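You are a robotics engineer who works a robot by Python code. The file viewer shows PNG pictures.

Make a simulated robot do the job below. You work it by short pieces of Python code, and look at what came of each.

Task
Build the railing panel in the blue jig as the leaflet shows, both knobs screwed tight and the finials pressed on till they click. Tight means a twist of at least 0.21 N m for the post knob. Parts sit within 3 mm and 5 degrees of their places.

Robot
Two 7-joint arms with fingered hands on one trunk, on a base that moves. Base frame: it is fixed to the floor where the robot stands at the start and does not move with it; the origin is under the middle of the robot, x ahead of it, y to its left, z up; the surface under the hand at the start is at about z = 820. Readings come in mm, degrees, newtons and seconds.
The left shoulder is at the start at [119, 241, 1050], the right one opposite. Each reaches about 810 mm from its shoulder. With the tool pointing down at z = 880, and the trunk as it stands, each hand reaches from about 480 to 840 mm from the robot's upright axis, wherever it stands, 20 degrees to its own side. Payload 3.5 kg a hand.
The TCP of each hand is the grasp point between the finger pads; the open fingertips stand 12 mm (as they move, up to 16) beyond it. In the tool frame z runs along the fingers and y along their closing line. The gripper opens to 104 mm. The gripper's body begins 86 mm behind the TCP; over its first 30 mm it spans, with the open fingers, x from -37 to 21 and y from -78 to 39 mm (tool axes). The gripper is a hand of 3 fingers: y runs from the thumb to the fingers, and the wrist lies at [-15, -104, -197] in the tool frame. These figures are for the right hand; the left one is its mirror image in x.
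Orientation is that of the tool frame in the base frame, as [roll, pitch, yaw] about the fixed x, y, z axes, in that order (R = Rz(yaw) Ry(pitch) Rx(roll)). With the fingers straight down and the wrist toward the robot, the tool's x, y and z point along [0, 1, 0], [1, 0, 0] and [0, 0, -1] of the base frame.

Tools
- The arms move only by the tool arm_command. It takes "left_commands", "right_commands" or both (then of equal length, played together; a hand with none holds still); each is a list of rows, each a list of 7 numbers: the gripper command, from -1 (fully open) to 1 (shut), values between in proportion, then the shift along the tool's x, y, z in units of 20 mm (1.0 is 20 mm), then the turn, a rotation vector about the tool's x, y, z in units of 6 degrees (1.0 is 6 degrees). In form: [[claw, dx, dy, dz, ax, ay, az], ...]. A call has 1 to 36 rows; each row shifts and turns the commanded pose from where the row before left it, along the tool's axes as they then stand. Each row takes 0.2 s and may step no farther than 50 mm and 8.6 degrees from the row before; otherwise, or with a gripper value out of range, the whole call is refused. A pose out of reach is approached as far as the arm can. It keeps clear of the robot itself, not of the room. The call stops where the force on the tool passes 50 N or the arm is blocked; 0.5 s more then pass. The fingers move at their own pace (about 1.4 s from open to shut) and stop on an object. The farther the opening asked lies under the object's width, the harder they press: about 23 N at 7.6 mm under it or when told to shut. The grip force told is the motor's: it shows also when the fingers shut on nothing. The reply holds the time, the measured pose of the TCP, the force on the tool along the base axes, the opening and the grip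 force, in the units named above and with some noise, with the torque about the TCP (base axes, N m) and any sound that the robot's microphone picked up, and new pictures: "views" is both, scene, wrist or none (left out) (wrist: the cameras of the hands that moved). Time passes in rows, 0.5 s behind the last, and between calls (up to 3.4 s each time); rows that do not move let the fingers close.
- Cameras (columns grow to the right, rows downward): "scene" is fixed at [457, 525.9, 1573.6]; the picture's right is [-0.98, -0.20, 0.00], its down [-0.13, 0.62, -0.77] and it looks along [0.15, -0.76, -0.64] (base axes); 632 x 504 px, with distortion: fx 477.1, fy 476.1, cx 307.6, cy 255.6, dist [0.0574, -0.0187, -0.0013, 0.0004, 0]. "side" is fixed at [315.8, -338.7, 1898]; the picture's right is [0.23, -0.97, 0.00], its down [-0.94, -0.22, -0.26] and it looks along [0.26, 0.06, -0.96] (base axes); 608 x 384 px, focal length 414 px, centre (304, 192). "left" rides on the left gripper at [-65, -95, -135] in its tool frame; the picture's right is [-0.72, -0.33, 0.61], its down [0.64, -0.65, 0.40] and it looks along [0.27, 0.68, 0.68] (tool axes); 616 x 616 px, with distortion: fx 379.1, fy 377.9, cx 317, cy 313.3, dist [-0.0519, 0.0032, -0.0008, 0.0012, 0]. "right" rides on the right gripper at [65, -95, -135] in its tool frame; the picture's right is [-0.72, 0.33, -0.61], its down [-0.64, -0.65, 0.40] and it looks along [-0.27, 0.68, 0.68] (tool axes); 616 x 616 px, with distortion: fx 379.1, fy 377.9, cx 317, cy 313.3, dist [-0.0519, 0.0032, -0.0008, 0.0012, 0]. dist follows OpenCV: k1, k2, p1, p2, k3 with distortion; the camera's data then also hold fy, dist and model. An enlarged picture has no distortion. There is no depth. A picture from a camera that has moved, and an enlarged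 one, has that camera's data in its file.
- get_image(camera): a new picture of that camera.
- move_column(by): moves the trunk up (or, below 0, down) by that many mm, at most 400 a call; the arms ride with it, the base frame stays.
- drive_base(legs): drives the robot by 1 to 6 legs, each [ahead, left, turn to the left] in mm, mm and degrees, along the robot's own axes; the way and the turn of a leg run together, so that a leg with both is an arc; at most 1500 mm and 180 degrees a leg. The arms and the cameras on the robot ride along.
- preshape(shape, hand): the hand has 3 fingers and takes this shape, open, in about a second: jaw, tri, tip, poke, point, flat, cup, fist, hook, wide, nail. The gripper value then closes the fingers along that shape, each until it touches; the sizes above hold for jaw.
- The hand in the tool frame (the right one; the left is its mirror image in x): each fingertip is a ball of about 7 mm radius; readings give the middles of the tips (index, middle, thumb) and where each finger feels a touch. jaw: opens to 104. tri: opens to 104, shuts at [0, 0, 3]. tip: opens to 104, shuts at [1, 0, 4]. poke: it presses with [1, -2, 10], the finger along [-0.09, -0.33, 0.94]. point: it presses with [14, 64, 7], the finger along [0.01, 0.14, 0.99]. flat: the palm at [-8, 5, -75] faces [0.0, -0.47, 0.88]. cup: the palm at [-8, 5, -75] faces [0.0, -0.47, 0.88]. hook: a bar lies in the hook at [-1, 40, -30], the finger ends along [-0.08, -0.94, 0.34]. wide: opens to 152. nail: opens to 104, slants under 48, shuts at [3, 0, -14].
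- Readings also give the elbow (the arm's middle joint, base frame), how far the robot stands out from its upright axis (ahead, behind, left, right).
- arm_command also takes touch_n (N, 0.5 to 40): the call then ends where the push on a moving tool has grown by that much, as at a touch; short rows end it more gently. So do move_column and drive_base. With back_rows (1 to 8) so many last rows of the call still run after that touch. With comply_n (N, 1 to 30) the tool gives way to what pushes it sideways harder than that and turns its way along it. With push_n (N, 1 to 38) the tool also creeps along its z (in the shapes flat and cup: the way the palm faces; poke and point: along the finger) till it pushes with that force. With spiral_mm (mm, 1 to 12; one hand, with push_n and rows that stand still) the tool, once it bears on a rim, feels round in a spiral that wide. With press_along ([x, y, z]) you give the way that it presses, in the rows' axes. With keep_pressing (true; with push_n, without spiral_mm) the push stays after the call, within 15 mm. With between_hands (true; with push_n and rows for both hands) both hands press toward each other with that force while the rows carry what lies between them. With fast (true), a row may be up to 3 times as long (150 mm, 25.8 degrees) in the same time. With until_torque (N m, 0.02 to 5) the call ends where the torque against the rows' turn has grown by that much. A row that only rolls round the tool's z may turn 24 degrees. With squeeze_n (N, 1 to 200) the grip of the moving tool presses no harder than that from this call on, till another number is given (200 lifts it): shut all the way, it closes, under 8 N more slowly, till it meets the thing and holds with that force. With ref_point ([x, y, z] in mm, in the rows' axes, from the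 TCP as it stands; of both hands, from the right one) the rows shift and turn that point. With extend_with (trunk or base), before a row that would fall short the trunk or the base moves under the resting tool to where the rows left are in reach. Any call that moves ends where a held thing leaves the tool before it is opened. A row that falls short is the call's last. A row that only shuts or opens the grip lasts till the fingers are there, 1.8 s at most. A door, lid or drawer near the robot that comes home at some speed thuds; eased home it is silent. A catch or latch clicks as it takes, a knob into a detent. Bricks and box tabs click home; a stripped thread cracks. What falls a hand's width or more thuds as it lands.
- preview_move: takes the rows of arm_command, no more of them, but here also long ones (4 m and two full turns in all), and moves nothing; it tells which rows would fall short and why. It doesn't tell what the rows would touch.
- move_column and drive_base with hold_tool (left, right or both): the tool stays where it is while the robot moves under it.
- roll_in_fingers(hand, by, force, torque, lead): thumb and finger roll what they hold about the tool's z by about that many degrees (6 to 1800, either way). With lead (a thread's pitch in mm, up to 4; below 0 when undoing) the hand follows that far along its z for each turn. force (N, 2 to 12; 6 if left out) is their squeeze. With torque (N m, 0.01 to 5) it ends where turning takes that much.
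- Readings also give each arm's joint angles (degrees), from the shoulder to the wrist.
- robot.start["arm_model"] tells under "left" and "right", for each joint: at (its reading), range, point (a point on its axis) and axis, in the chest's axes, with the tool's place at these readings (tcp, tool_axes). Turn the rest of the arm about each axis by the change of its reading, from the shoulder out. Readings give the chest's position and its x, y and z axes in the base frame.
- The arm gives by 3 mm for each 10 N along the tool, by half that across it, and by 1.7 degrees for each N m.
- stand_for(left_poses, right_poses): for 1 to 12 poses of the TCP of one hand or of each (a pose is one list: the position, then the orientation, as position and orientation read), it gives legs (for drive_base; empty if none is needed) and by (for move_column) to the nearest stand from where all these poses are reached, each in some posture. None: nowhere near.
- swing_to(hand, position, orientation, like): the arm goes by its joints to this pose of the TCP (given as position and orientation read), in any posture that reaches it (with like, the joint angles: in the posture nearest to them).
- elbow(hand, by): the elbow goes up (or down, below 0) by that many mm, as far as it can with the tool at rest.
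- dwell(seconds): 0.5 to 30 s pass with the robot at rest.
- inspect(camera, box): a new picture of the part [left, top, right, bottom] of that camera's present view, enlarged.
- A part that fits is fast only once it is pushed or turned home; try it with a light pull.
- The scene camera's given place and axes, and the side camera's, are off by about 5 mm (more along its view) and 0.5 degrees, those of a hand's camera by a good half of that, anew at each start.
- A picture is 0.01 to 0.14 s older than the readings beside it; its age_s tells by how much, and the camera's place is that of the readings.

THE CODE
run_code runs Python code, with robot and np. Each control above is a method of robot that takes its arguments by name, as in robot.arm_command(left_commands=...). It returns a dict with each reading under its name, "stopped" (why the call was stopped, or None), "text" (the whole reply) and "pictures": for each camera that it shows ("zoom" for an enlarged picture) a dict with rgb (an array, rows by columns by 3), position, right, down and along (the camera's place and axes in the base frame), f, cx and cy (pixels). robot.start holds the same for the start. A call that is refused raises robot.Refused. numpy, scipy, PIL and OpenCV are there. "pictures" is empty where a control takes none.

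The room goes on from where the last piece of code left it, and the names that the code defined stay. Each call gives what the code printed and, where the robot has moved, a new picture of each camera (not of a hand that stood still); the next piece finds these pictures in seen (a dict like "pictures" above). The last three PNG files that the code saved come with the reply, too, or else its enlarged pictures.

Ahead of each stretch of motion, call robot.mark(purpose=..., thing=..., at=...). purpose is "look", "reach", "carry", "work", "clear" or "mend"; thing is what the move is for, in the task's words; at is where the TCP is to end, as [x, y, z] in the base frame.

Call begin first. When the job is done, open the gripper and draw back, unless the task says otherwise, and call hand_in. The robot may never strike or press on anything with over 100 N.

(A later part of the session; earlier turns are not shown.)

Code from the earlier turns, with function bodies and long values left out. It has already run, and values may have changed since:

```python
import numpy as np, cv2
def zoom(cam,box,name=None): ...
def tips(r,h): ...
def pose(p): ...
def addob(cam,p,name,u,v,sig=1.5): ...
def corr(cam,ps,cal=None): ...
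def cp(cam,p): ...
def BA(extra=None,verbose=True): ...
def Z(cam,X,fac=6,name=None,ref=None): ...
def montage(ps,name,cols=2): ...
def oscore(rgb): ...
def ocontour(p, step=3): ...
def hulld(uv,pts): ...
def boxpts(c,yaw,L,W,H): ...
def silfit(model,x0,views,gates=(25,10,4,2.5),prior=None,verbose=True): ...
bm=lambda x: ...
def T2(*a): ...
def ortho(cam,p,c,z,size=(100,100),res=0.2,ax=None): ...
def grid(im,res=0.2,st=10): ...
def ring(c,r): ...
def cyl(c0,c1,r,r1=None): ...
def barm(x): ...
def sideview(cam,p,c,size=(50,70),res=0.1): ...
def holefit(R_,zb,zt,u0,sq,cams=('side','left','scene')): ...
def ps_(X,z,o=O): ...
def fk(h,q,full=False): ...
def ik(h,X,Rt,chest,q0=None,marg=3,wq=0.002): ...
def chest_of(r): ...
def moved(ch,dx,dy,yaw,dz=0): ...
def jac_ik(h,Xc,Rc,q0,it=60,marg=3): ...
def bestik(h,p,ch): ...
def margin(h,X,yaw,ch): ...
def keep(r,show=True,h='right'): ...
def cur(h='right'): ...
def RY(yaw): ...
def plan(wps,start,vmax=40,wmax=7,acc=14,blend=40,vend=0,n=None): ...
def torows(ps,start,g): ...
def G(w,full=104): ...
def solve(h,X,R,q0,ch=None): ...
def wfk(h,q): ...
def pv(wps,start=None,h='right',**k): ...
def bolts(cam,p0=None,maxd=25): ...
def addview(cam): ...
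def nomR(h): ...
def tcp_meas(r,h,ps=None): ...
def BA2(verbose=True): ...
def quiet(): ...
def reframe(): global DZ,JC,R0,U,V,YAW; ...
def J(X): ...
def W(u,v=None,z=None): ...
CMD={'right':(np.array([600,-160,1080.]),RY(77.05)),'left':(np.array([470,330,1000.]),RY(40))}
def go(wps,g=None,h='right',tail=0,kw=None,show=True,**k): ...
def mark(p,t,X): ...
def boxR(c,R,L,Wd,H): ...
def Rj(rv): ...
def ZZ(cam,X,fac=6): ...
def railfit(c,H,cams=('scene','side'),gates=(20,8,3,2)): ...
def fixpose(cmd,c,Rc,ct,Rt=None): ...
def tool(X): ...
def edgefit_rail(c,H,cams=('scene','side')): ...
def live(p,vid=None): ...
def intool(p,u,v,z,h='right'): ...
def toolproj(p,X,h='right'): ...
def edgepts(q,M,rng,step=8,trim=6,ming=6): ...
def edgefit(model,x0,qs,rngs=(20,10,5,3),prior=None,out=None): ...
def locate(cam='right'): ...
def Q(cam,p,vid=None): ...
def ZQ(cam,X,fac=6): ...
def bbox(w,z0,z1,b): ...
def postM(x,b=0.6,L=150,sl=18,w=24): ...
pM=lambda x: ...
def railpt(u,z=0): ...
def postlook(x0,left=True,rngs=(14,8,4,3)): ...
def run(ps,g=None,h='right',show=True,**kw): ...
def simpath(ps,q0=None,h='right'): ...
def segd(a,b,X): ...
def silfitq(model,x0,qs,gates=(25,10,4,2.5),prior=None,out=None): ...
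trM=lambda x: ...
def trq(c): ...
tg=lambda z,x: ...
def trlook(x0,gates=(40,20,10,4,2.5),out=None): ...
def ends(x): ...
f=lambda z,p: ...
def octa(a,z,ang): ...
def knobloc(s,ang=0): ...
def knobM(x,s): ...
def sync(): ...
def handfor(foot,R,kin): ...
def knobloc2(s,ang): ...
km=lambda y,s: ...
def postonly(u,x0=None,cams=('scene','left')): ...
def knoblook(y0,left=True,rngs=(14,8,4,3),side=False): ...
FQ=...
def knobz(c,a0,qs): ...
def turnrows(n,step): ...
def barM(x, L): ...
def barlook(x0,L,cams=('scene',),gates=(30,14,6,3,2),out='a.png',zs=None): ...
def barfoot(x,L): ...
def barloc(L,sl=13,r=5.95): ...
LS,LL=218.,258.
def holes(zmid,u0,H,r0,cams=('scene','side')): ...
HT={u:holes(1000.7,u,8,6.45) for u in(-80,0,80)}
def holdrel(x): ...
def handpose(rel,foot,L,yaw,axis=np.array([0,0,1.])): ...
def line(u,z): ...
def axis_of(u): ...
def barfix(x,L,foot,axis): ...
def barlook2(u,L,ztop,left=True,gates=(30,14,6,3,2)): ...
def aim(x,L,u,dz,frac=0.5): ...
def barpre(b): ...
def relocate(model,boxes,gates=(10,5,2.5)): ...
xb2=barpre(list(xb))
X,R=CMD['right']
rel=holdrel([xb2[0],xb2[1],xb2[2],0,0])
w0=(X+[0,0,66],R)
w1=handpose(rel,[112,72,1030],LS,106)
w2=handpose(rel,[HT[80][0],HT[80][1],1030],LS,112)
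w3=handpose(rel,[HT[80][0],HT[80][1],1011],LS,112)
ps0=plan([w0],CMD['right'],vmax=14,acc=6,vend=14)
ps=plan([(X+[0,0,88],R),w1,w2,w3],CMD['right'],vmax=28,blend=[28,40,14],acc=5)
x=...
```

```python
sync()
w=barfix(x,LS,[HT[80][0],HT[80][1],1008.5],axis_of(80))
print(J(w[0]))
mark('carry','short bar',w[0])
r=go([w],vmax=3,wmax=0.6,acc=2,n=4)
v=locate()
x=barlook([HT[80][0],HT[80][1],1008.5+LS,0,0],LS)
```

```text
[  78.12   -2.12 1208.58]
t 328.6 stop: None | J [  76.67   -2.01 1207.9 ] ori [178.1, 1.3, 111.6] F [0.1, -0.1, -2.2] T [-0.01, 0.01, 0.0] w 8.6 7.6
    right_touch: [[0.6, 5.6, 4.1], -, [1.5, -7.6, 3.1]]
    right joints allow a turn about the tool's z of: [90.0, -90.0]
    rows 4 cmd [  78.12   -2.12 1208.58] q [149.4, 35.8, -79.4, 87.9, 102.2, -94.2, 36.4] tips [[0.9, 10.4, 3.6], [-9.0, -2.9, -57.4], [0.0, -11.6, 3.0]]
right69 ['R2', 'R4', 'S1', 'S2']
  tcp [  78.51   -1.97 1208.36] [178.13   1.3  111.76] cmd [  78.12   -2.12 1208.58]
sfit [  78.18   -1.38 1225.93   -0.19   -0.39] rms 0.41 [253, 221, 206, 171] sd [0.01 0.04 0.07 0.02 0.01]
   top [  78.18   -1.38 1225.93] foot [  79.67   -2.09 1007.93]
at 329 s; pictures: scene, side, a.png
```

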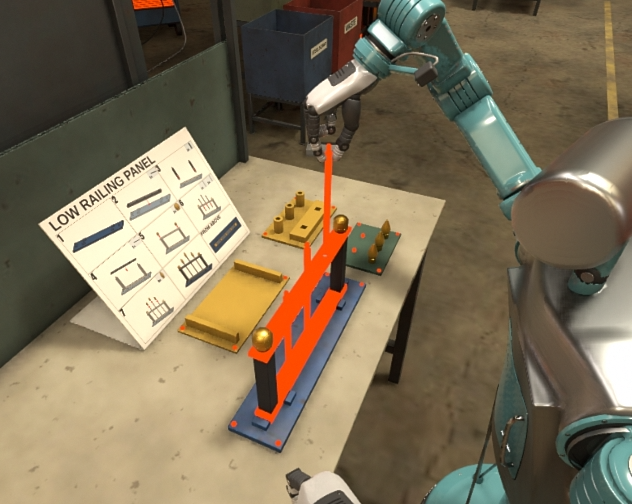

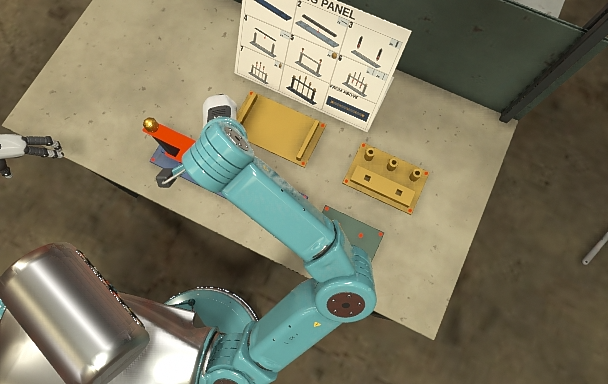

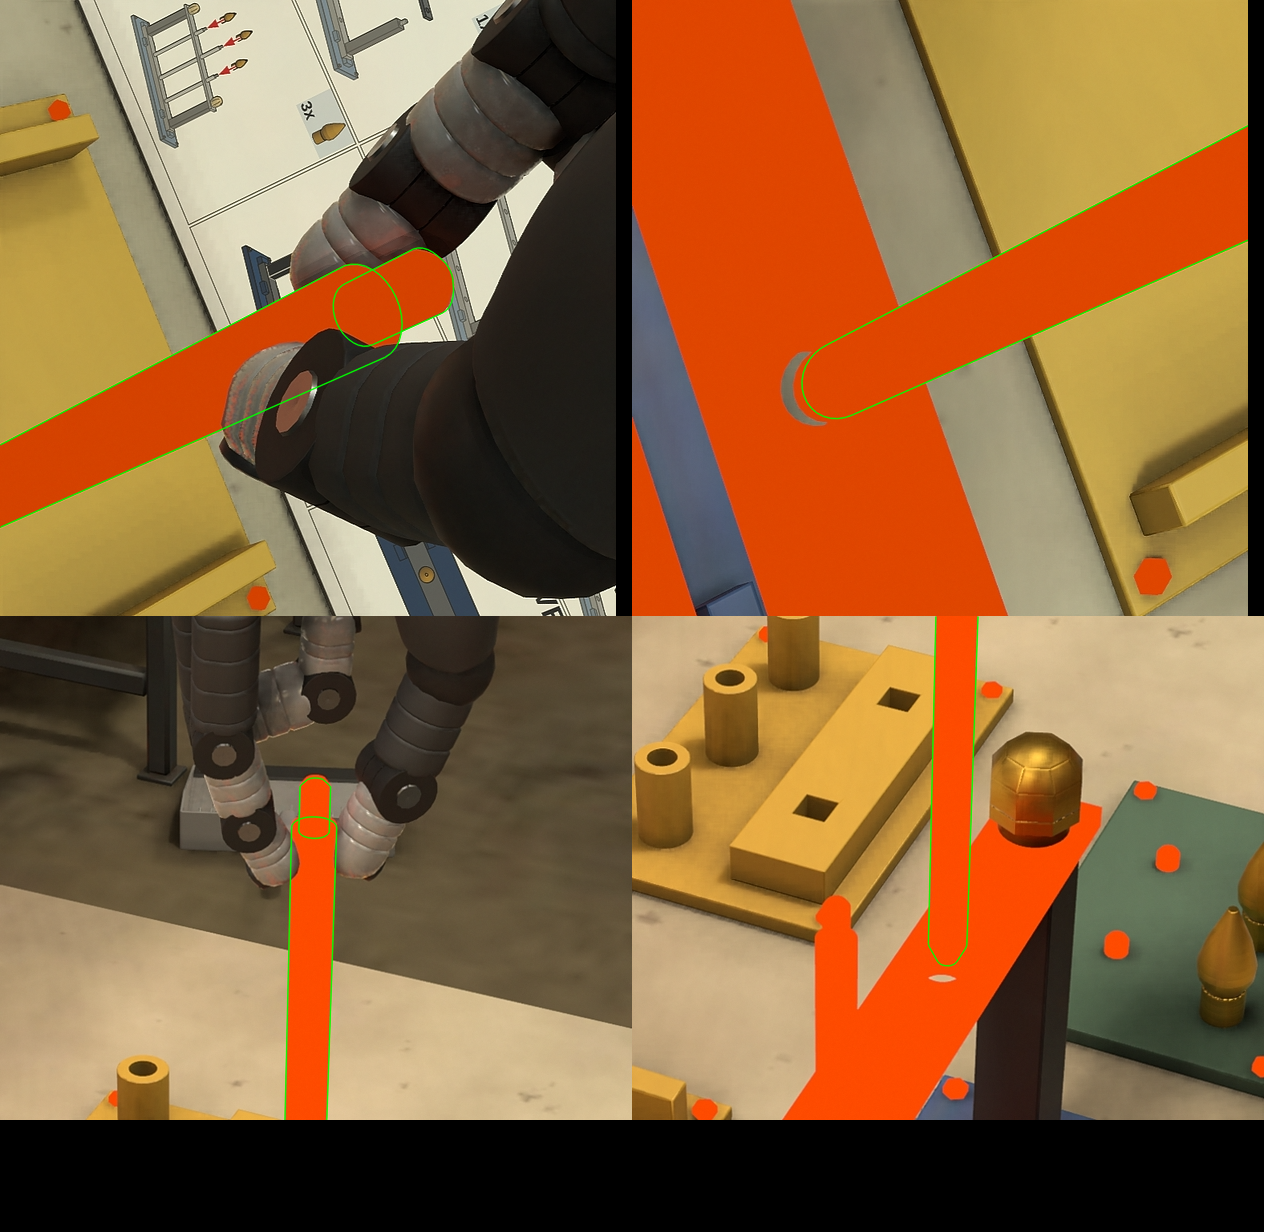

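```python
sync()
X,R=CMD['right']
d=W(HT[80][0],HT[80][1],0)-W(79.67,-2.09,0)
X1=X+np.array([0,0,-24.])+0.9*d
mark('carry','short bar',X1)
r=go([(X+[0,0,-2.5]+0.8*d,R),(X1,R)],vmax=4.5,acc=2,blend=2,kw=dict(touch_n=3))
v=locate()
x=barlook([x[0],x[1],x[2]-24 if not r['stopped'] else x[2]-6,x[3],x[4]],LS)
```

```text
t 330.3 stop: None | J [  74.24    0.51 1184.31] ori [178.3, 1.3, 111.7] F [-0.4, 0.1, -2.0] T [-0.02, 0.02, 0.02] w 8.6 8.1
    right_touch: [[0.5, 4.6, 3.6], -, [1.2, -6.9, 3.2]]
    right joints allow a turn about the tool's z of: [100.0, -90.0]
    rows 7 cmd [  77.68   -1.06 1184.36] q [147.0, 37.8, -79.6, 93.3, 100.9, -92.1, 39.0] tips [[0.9, 10.4, 3.6], [-9.0, -2.9, -57.4], [0.0, -11.6, 3.0]]
right70 ['R2', 'R4', 'S1', 'S2']
  tcp [  76.05   -0.58 1184.16] [178.27   1.3  111.76] cmd [  77.68   -1.06 1184.37]
sfit [  75.64   -1.26 1202.78    0.19   -0.77] rms 0.39 [250, 192, 212, 134] sd [0.02 0.04 0.05 0.02 0.01]
   top [  75.64   -1.26 1202.78] foot [ 78.59  -0.56 984.8 ]
at 331 s; pictures: scene, right, side, a.png
```

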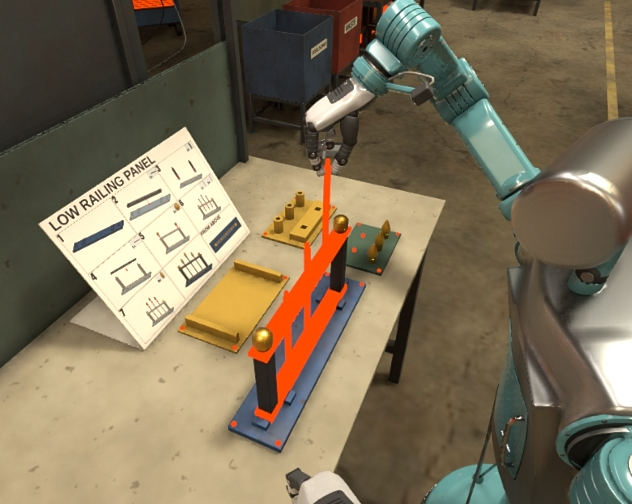

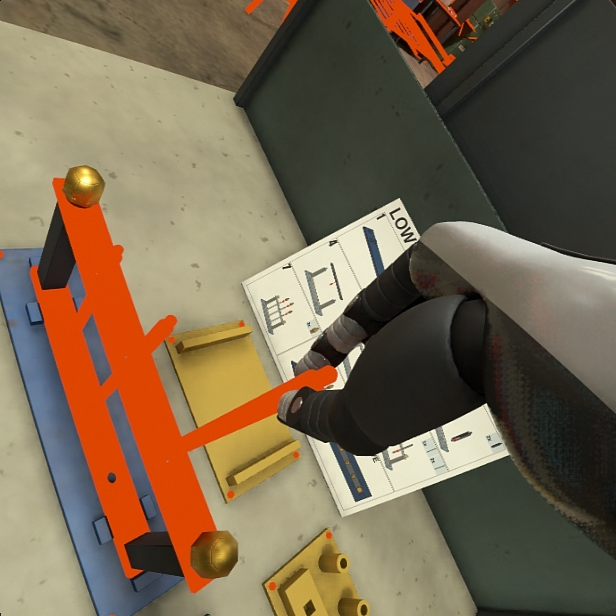

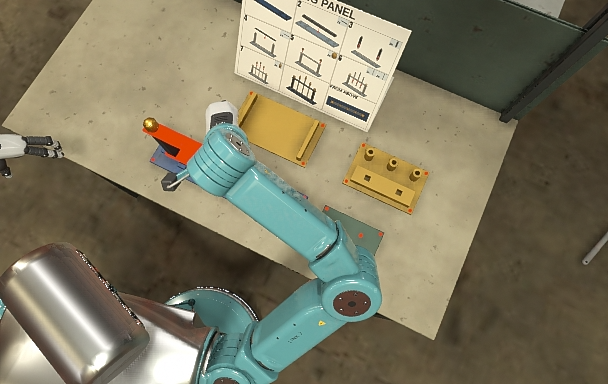

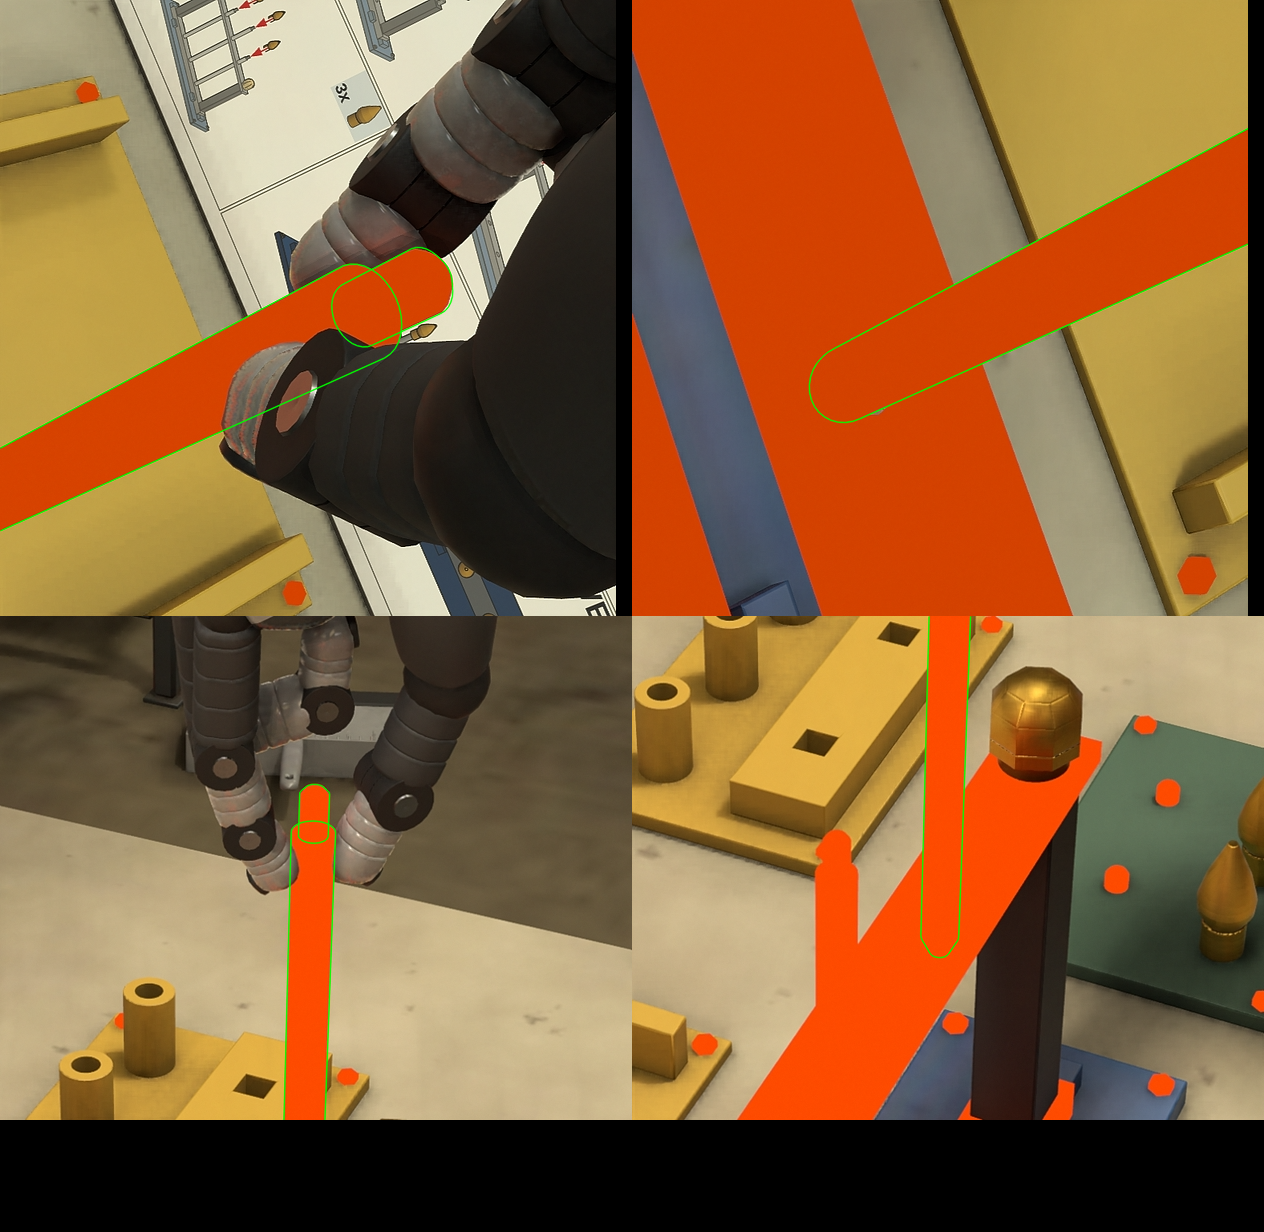

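```python
sync()
w1=barfix(x,LS,line(80,950),axis_of(80)); w2=barfix(x,LS,line(80,852.5),axis_of(80))
ps=plan([w1,w2],CMD['right'],vmax=16)
print(robot.preview_move(right_commands=torows(ps,CMD['right'],1))['text'].split('\n')[0])
mark('carry','short bar',w2[0])
r=run(ps)
v=locate()
x=barlook2(80,LS,852.5+LS,left=True)
```

```text
every row is in reach
t 332.8 stop: None | J [  78.25    0.92 1052.22] ori [177.5, 0.8, 111.7] F [-0.6, 0.1, -1.3] T [0.03, 0.0, -0.03] w 8.6 8.0
    right_touch: [[0.0, 4.8, 3.6], -, [0.8, -6.7, 3.7]]
    right joints allow a turn about the tool's z of: [160.0, -150.0]
    rows 10 cmd [  78.7    -0.69 1051.88] q [135.8, 48.6, -85.6, 117.5, 89.6, -79.0, 50.6] tips [[0.9, 10.4, 3.6], [-9.0, -2.9, -57.4], [0.0, -11.6, 3.0]]
right71 ['S1', 'S2']
  tcp [  79.71    0.48 1052.6 ] [177.52   0.92 111.76] cmd [  78.7    -0.68 1051.91]
sfit [  79.67   -0.19 1071.29   -0.07    0.27] rms 0.47 [127, 170, 82, 94, 163, 163] sd [0.02 0.06 0.07 0.02 0.01]
   top [  79.67   -0.19 1071.29] foot [ 78.64  -0.47 853.29] hole [79.4  -0.33]
at 333 s; pictures: scene, right, side, a.png
```

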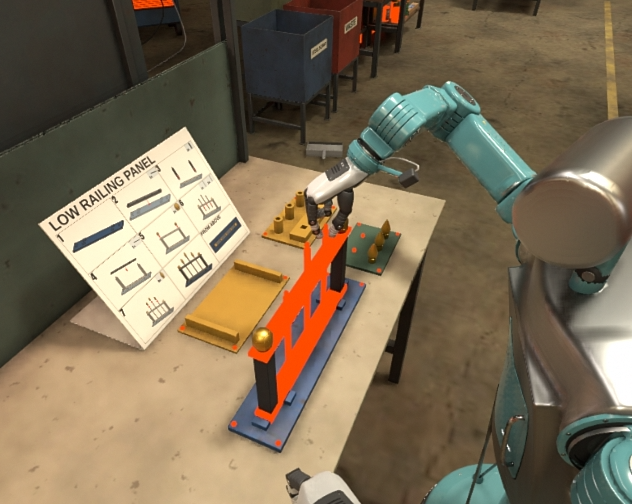

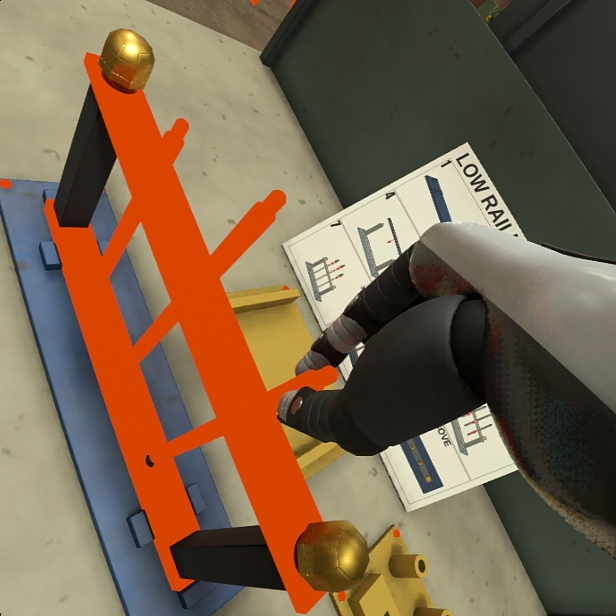

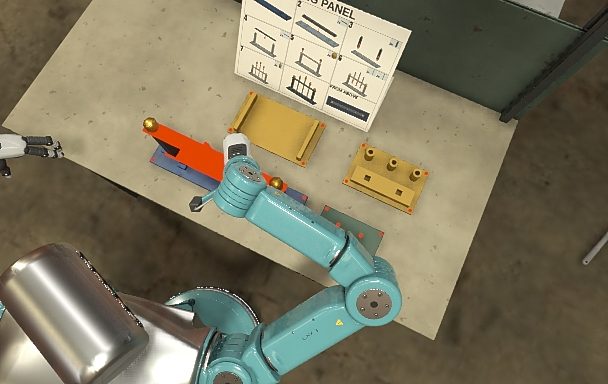

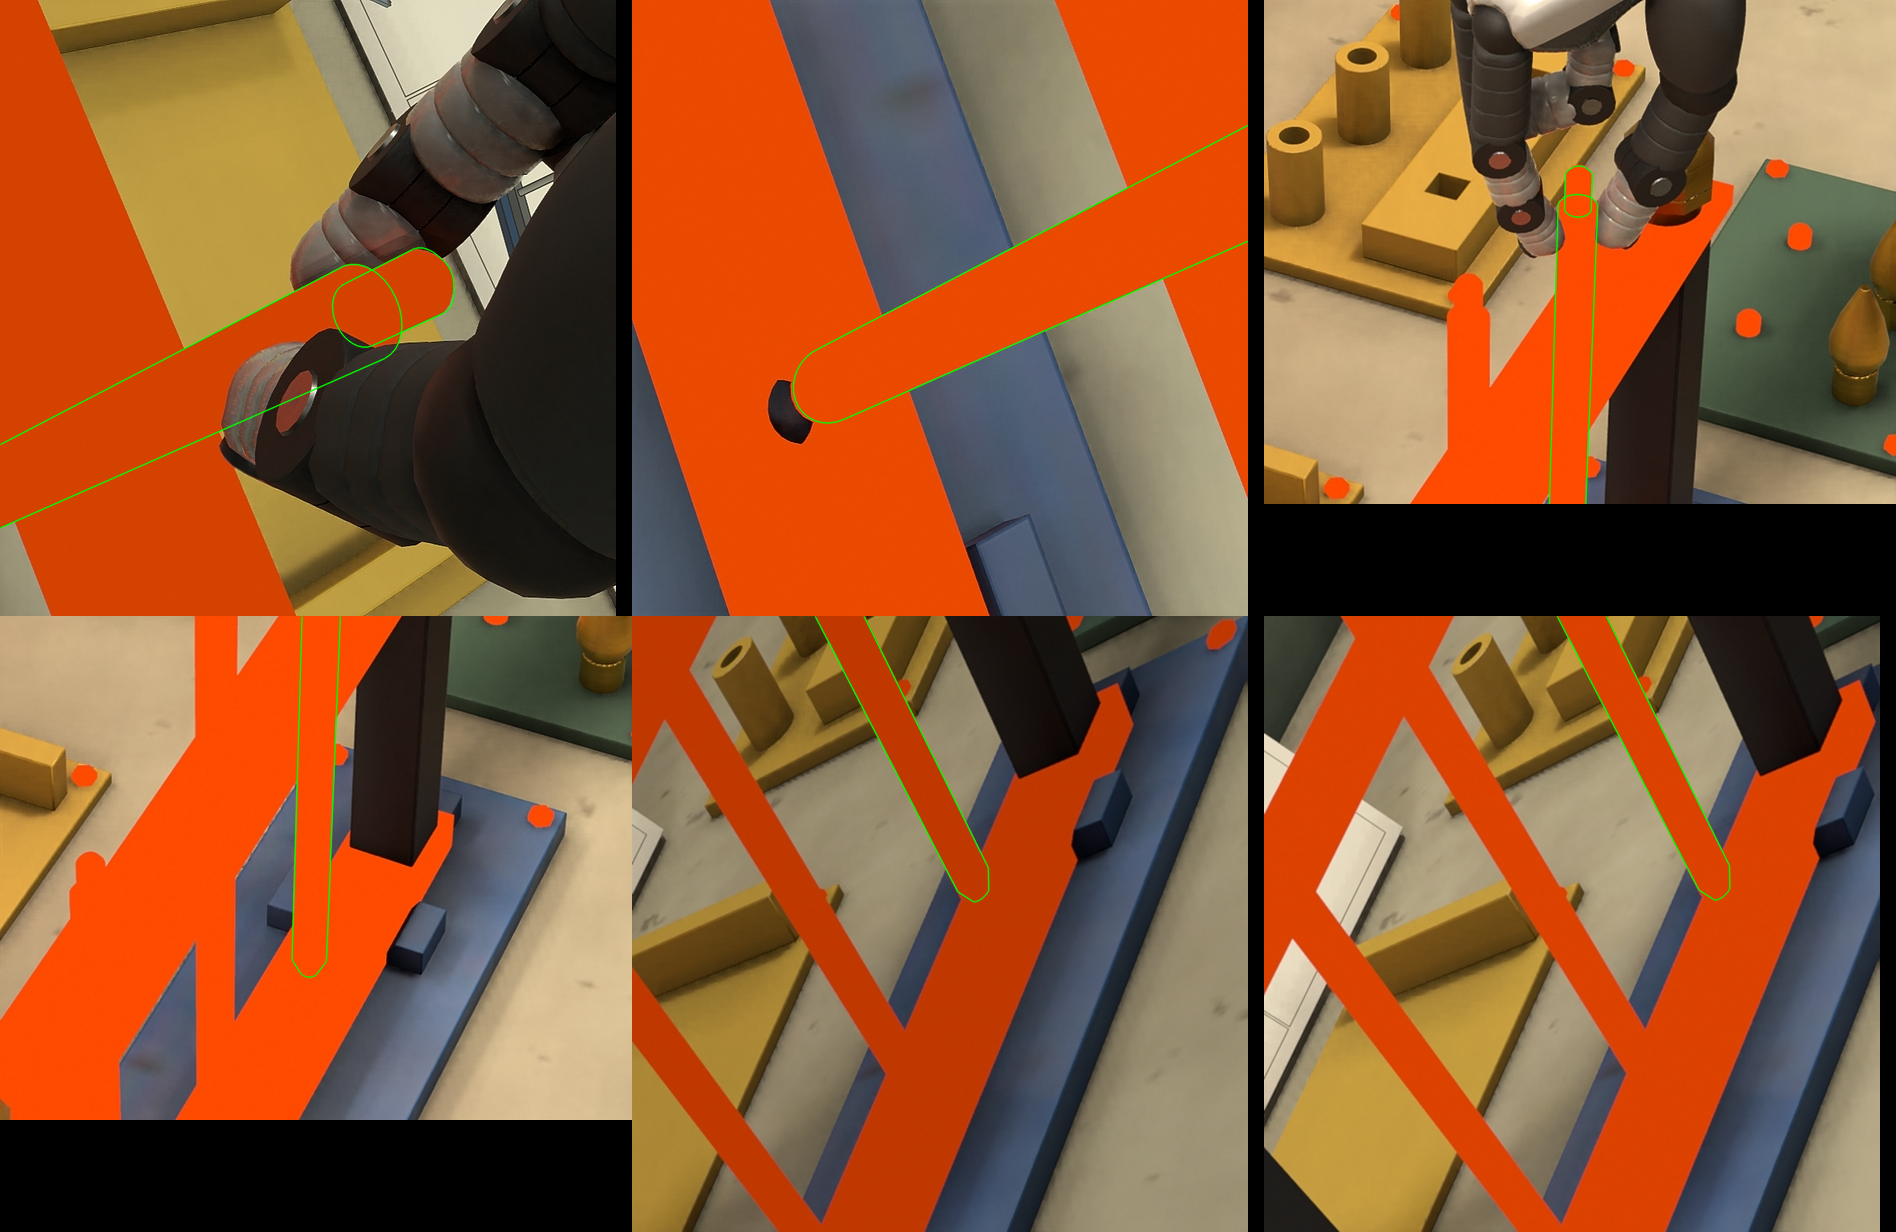

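```python
sync()
X,R=CMD['right']
X1=X+np.array([0,0,-23.0])+(W(-0.9,-0.8,0)-W(0,0,0))
mark('carry','short bar',X1)
r=go([(X1,R)],vmax=4.5,acc=3,kw=dict(touch_n=3.5))
v=locate()
x=barlook2(80,LS,830+LS,left=True)
```

```text
t 334.6 stop: None | J [  77.53    0.46 1031.75] ori [177.4, 0.7, 111.8] F [1.2, -0.2, 0.7] T [-0.01, -0.01, -0.01] w 8.6 8.1
    right_touch: [[-0.5, 4.8, 3.9], -, [1.7, -7.1, 2.6]]
    right joints allow a turn about the tool's z of: [160.0, -180.0]
    rows 7 cmd [  78.81   -0.32 1029.6 ] q [133.4, 49.6, -86.6, 120.5, 86.4, -77.2, 52.6] tips [[0.9, 10.4, 3.6], [-9.0, -2.9, -57.4], [0.0, -11.6, 3.0]]
right72 ['J2', 'S1']
  tcp [  78.8    -0.89 1029.91] [177.41   0.82 111.84] cmd [  78.8    -0.31 1029.59]
sfit [  78.49   -1.16 1048.33    0.31   -0.37] rms 0.44 [157, 190, 102, 94, 166, 164] sd [0.02 0.07 0.09 0.03 0.01]
   top [  78.49   -1.16 1048.33] foot [ 79.88   0.01 830.33] hole [79.4  -0.33]
at 335 s; pictures: scene, right, side, a.png
```

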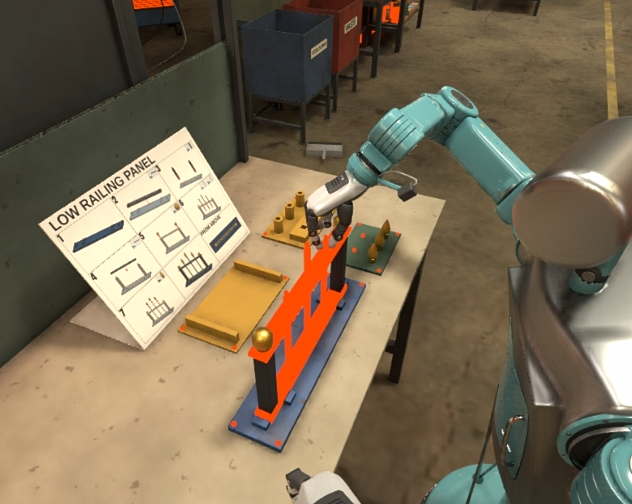

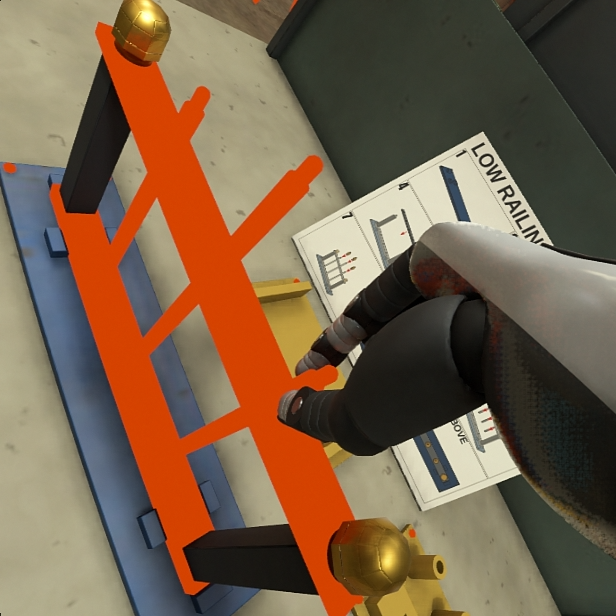

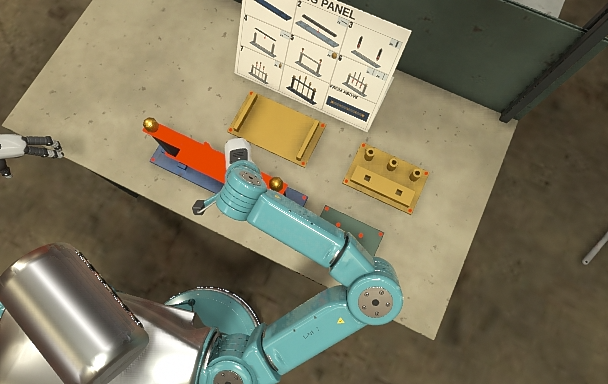

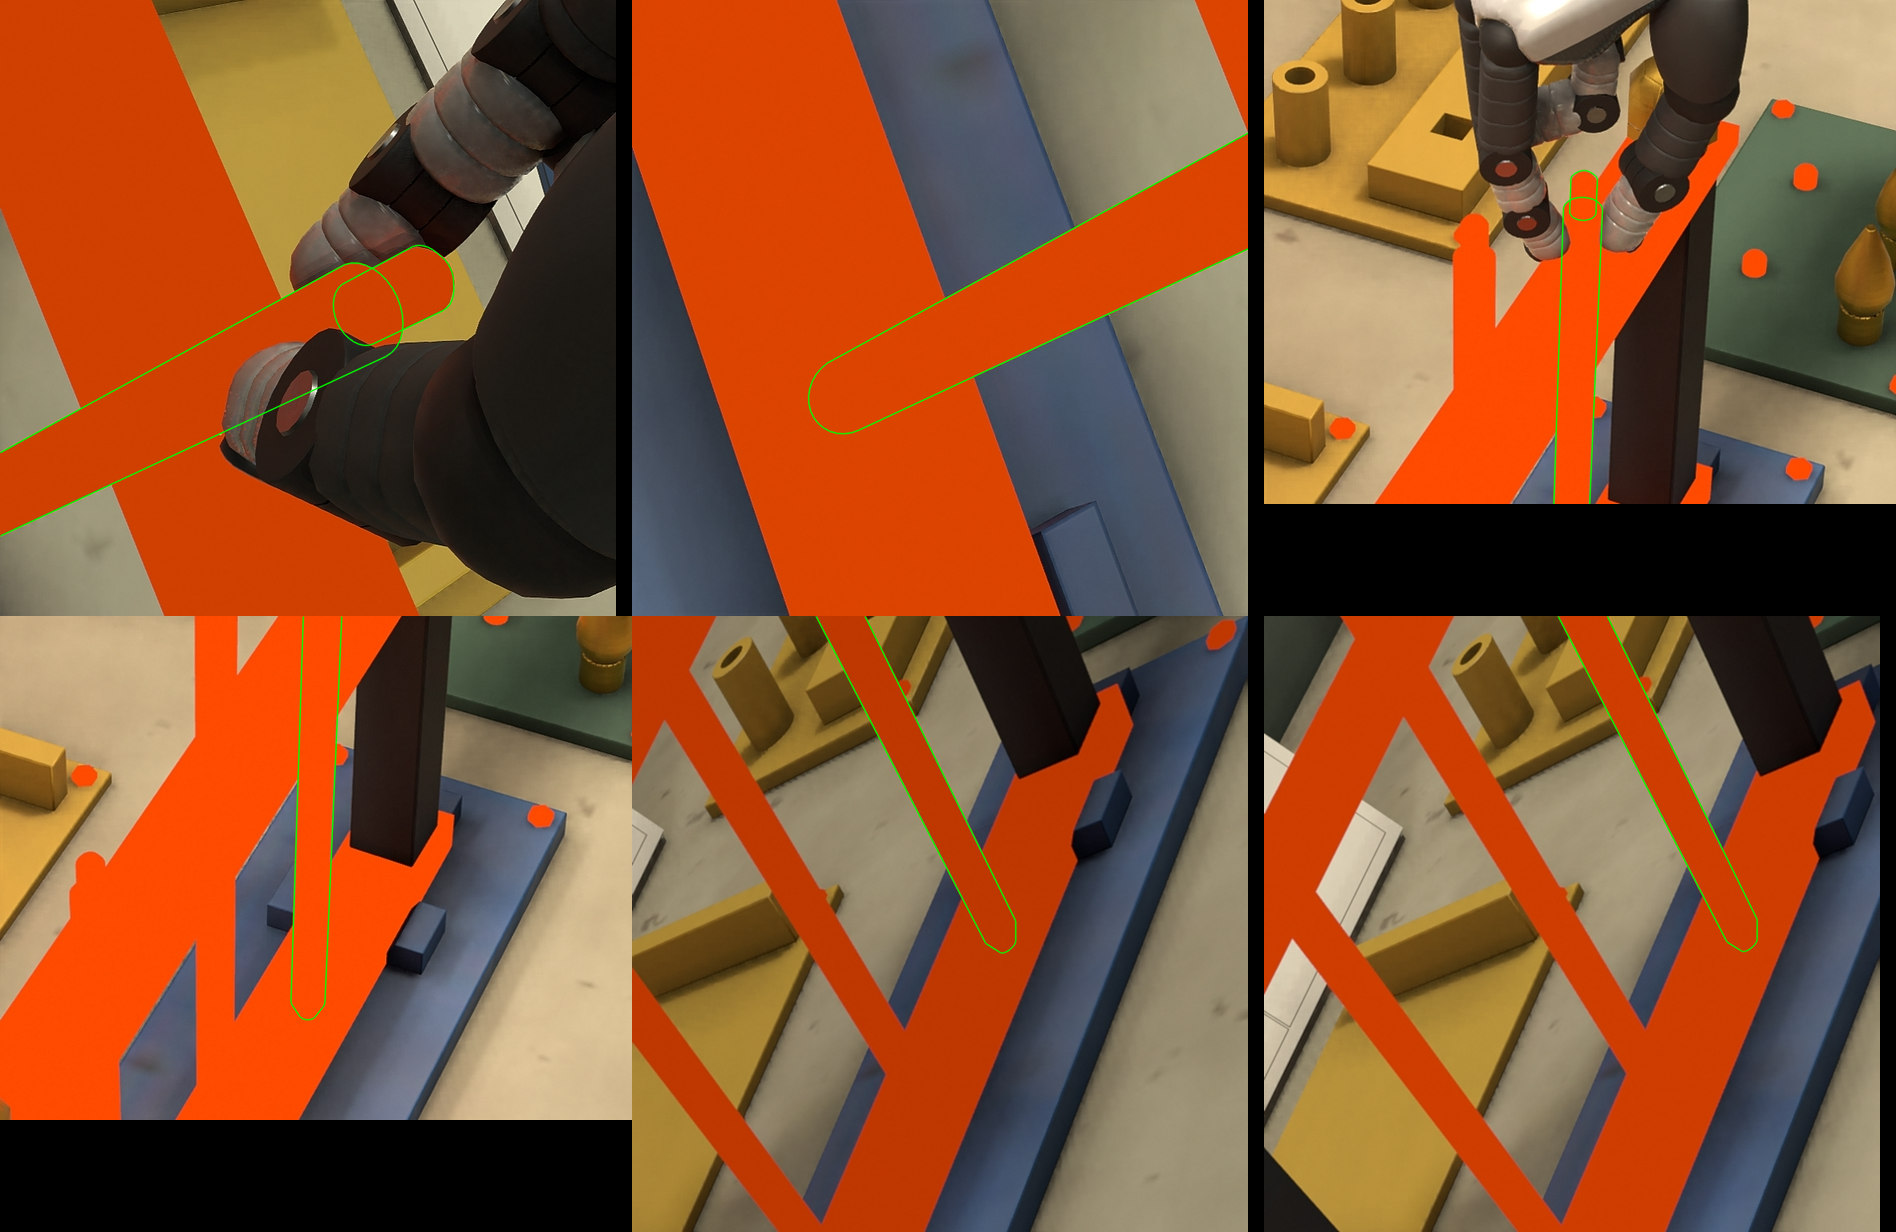

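```python
print(len(FQ), type(FQ[0]), FQ[0].keys() if hasattr(FQ[0],'keys') else '')
from PIL import Image
ims=[q['rgb'] for q in FQ]
montage(ims,'f.png') if False else None
```

```text
4 <class 'dict'> dict_keys(['position', 'right', 'down', 'along', 'f', 'cx', 'cy', 'age_s', 'rgb'])
at 335 s; pictures: none, as the robot has not moved
```

```python
montage(FQ,'f.png')
print([J(q['position']) for q in FQ],[q['f'] for q in FQ])
p1=zoom('right',[300,225,400,325]); p2=zoom('scene',[140,285,190,335]); p3=zoom('scene',[355,210,415,270])
montage([p1,p2,p3],'g.png',3)
```

```text
[array([ 446.33,  -81.65, 1007.8 ]), array([ 446.33,  -81.65, 1007.8 ]), array([-557.21, -249.44, 1571.59]), array([ 321.98, -195.41, 1893.77])] [1264.3, 1716.6, 2858.0, 2470.7]
at 335 s; pictures: f.png, g.png
```

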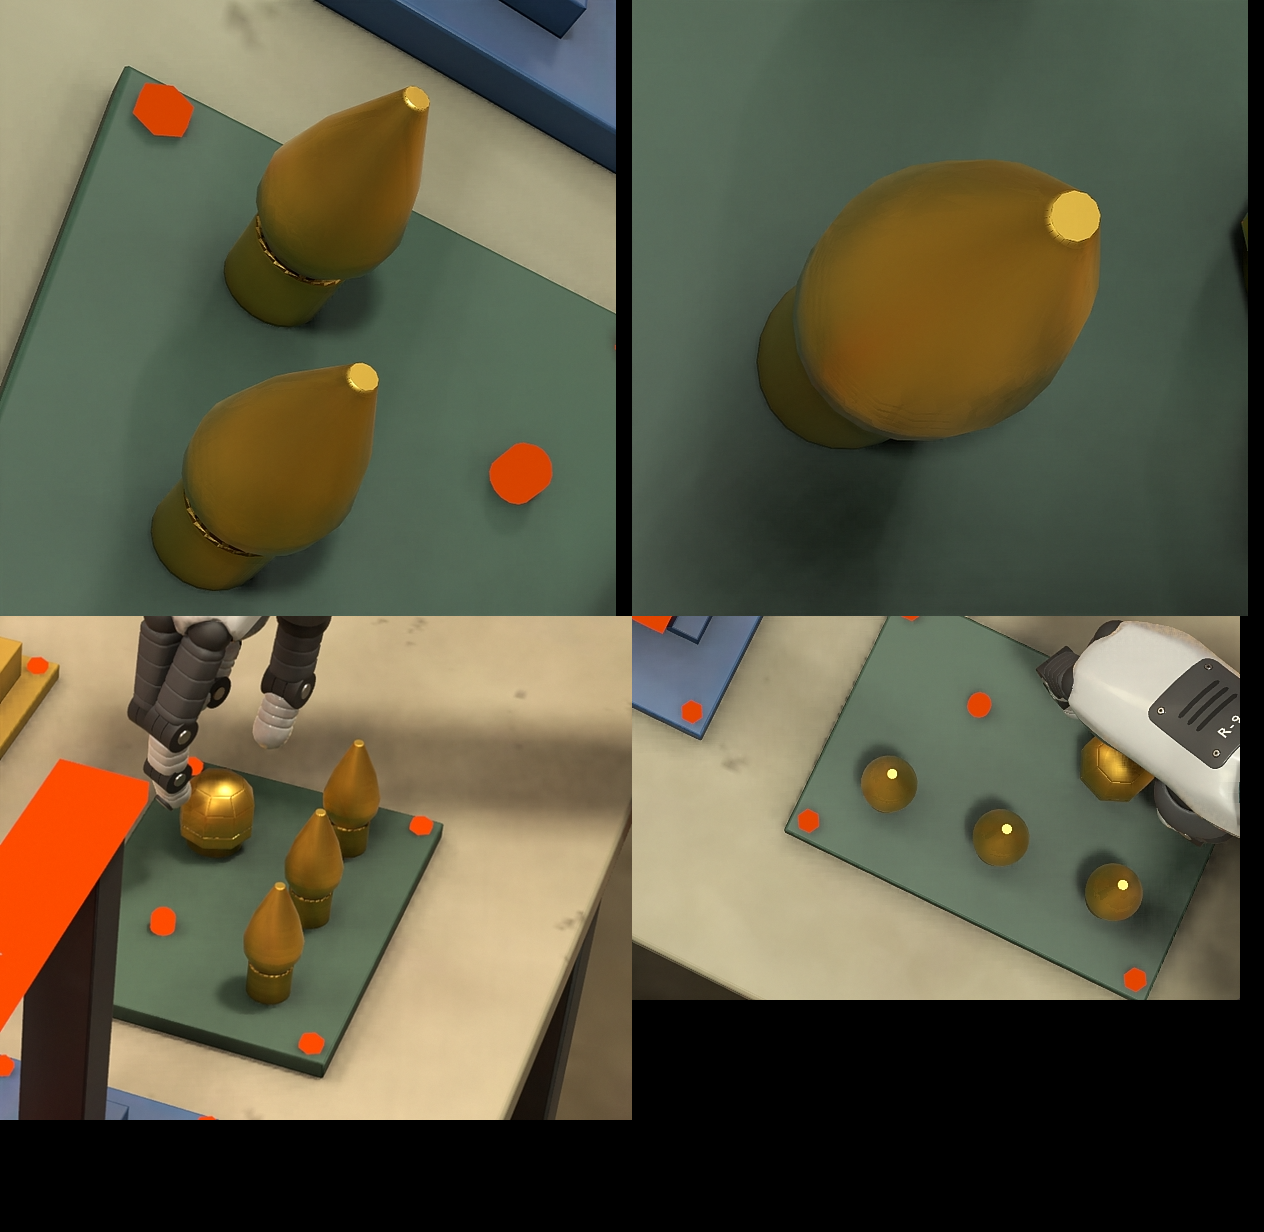

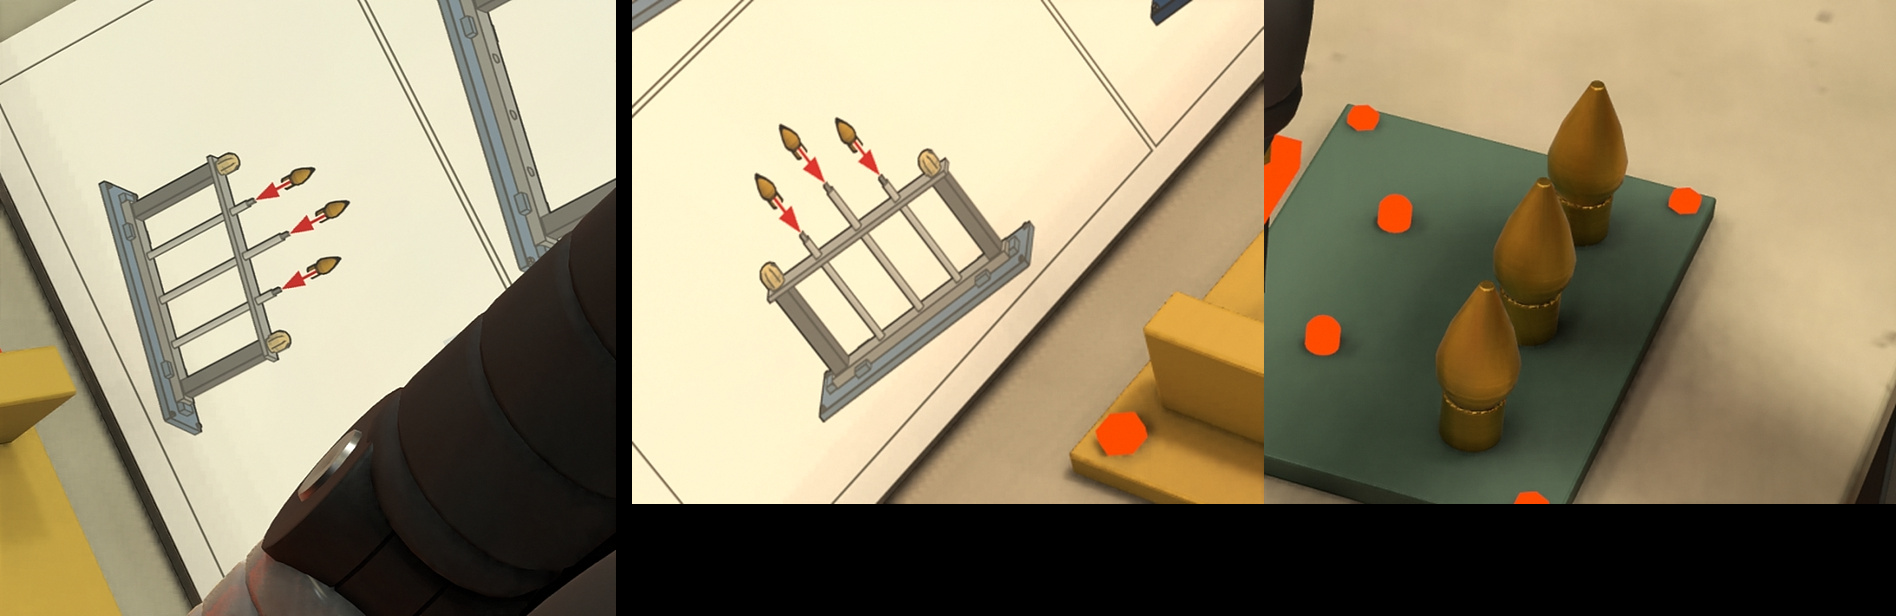

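```python
HS=np.array([16,20,24,28,32,37,42,48.])
def finparts(prof):
    rc,hc,H,rt=prof[:4]; rr=prof[4:]
    return [cyl([0,0,0],[0,0,hc],rc), np.vstack([ring([0,0,h],r_) for h,r_ in zip(HS,rr)]+[ring([0,0,H],rt)])]
def finM(x,prof=None):
    P=finparts(PROF if prof is None else prof); R=Rj([x[3],x[4],0]) if len(x)>3 else np.eye(3)
    return [W(x[:3])+p@R.T for p in P]
prof0=np.array([8.75,14.5,53.5,2, 8.5,10.8,12,12,11,9,6.8,4.2])
qs=list(FQ)+[Q('scene',p3)]
def model(z):
    out=[]
    for i in range(3): out+=finM([z[2*i],z[2*i+1],z[6]],z[7:])
    return out
z0=np.concatenate([[298,-36,350,-36,402,-36,826.5],prof0])
z=edgefit(model,z0,qs,rngs=(10,6,4,3),prior=lambda z:(z-z0)/np.array([3]*6+[1]+[1,.3,1,.5]+[1]*8),out='a.png')
print(np.round(z,2))
```

```text
efit [297.83 -35.7  349.78 -35.66 401.83 -35.63 826.76   8.94  14.39  53.87   1.94   9.42  11.19  11.81  11.8   10.68   9.29   6.8    4.2 ] inliers 615 / 811 sd [0.05 0.03 0.04 0.04 0.03 0.03 0.09 0.03 0.43 0.14 0.09 0.11 0.05 0.05 0.04 1.35 0.05 1.   1.  ]
[297.83 -35.7  349.78 -35.66 401.83 -35.63 826.76   8.94  14.39  53.87   1.94   9.42  11.19  11.81  11.8   10.68   9.29   6.8    4.2 ]
at 335 s; pictures: a.png
```

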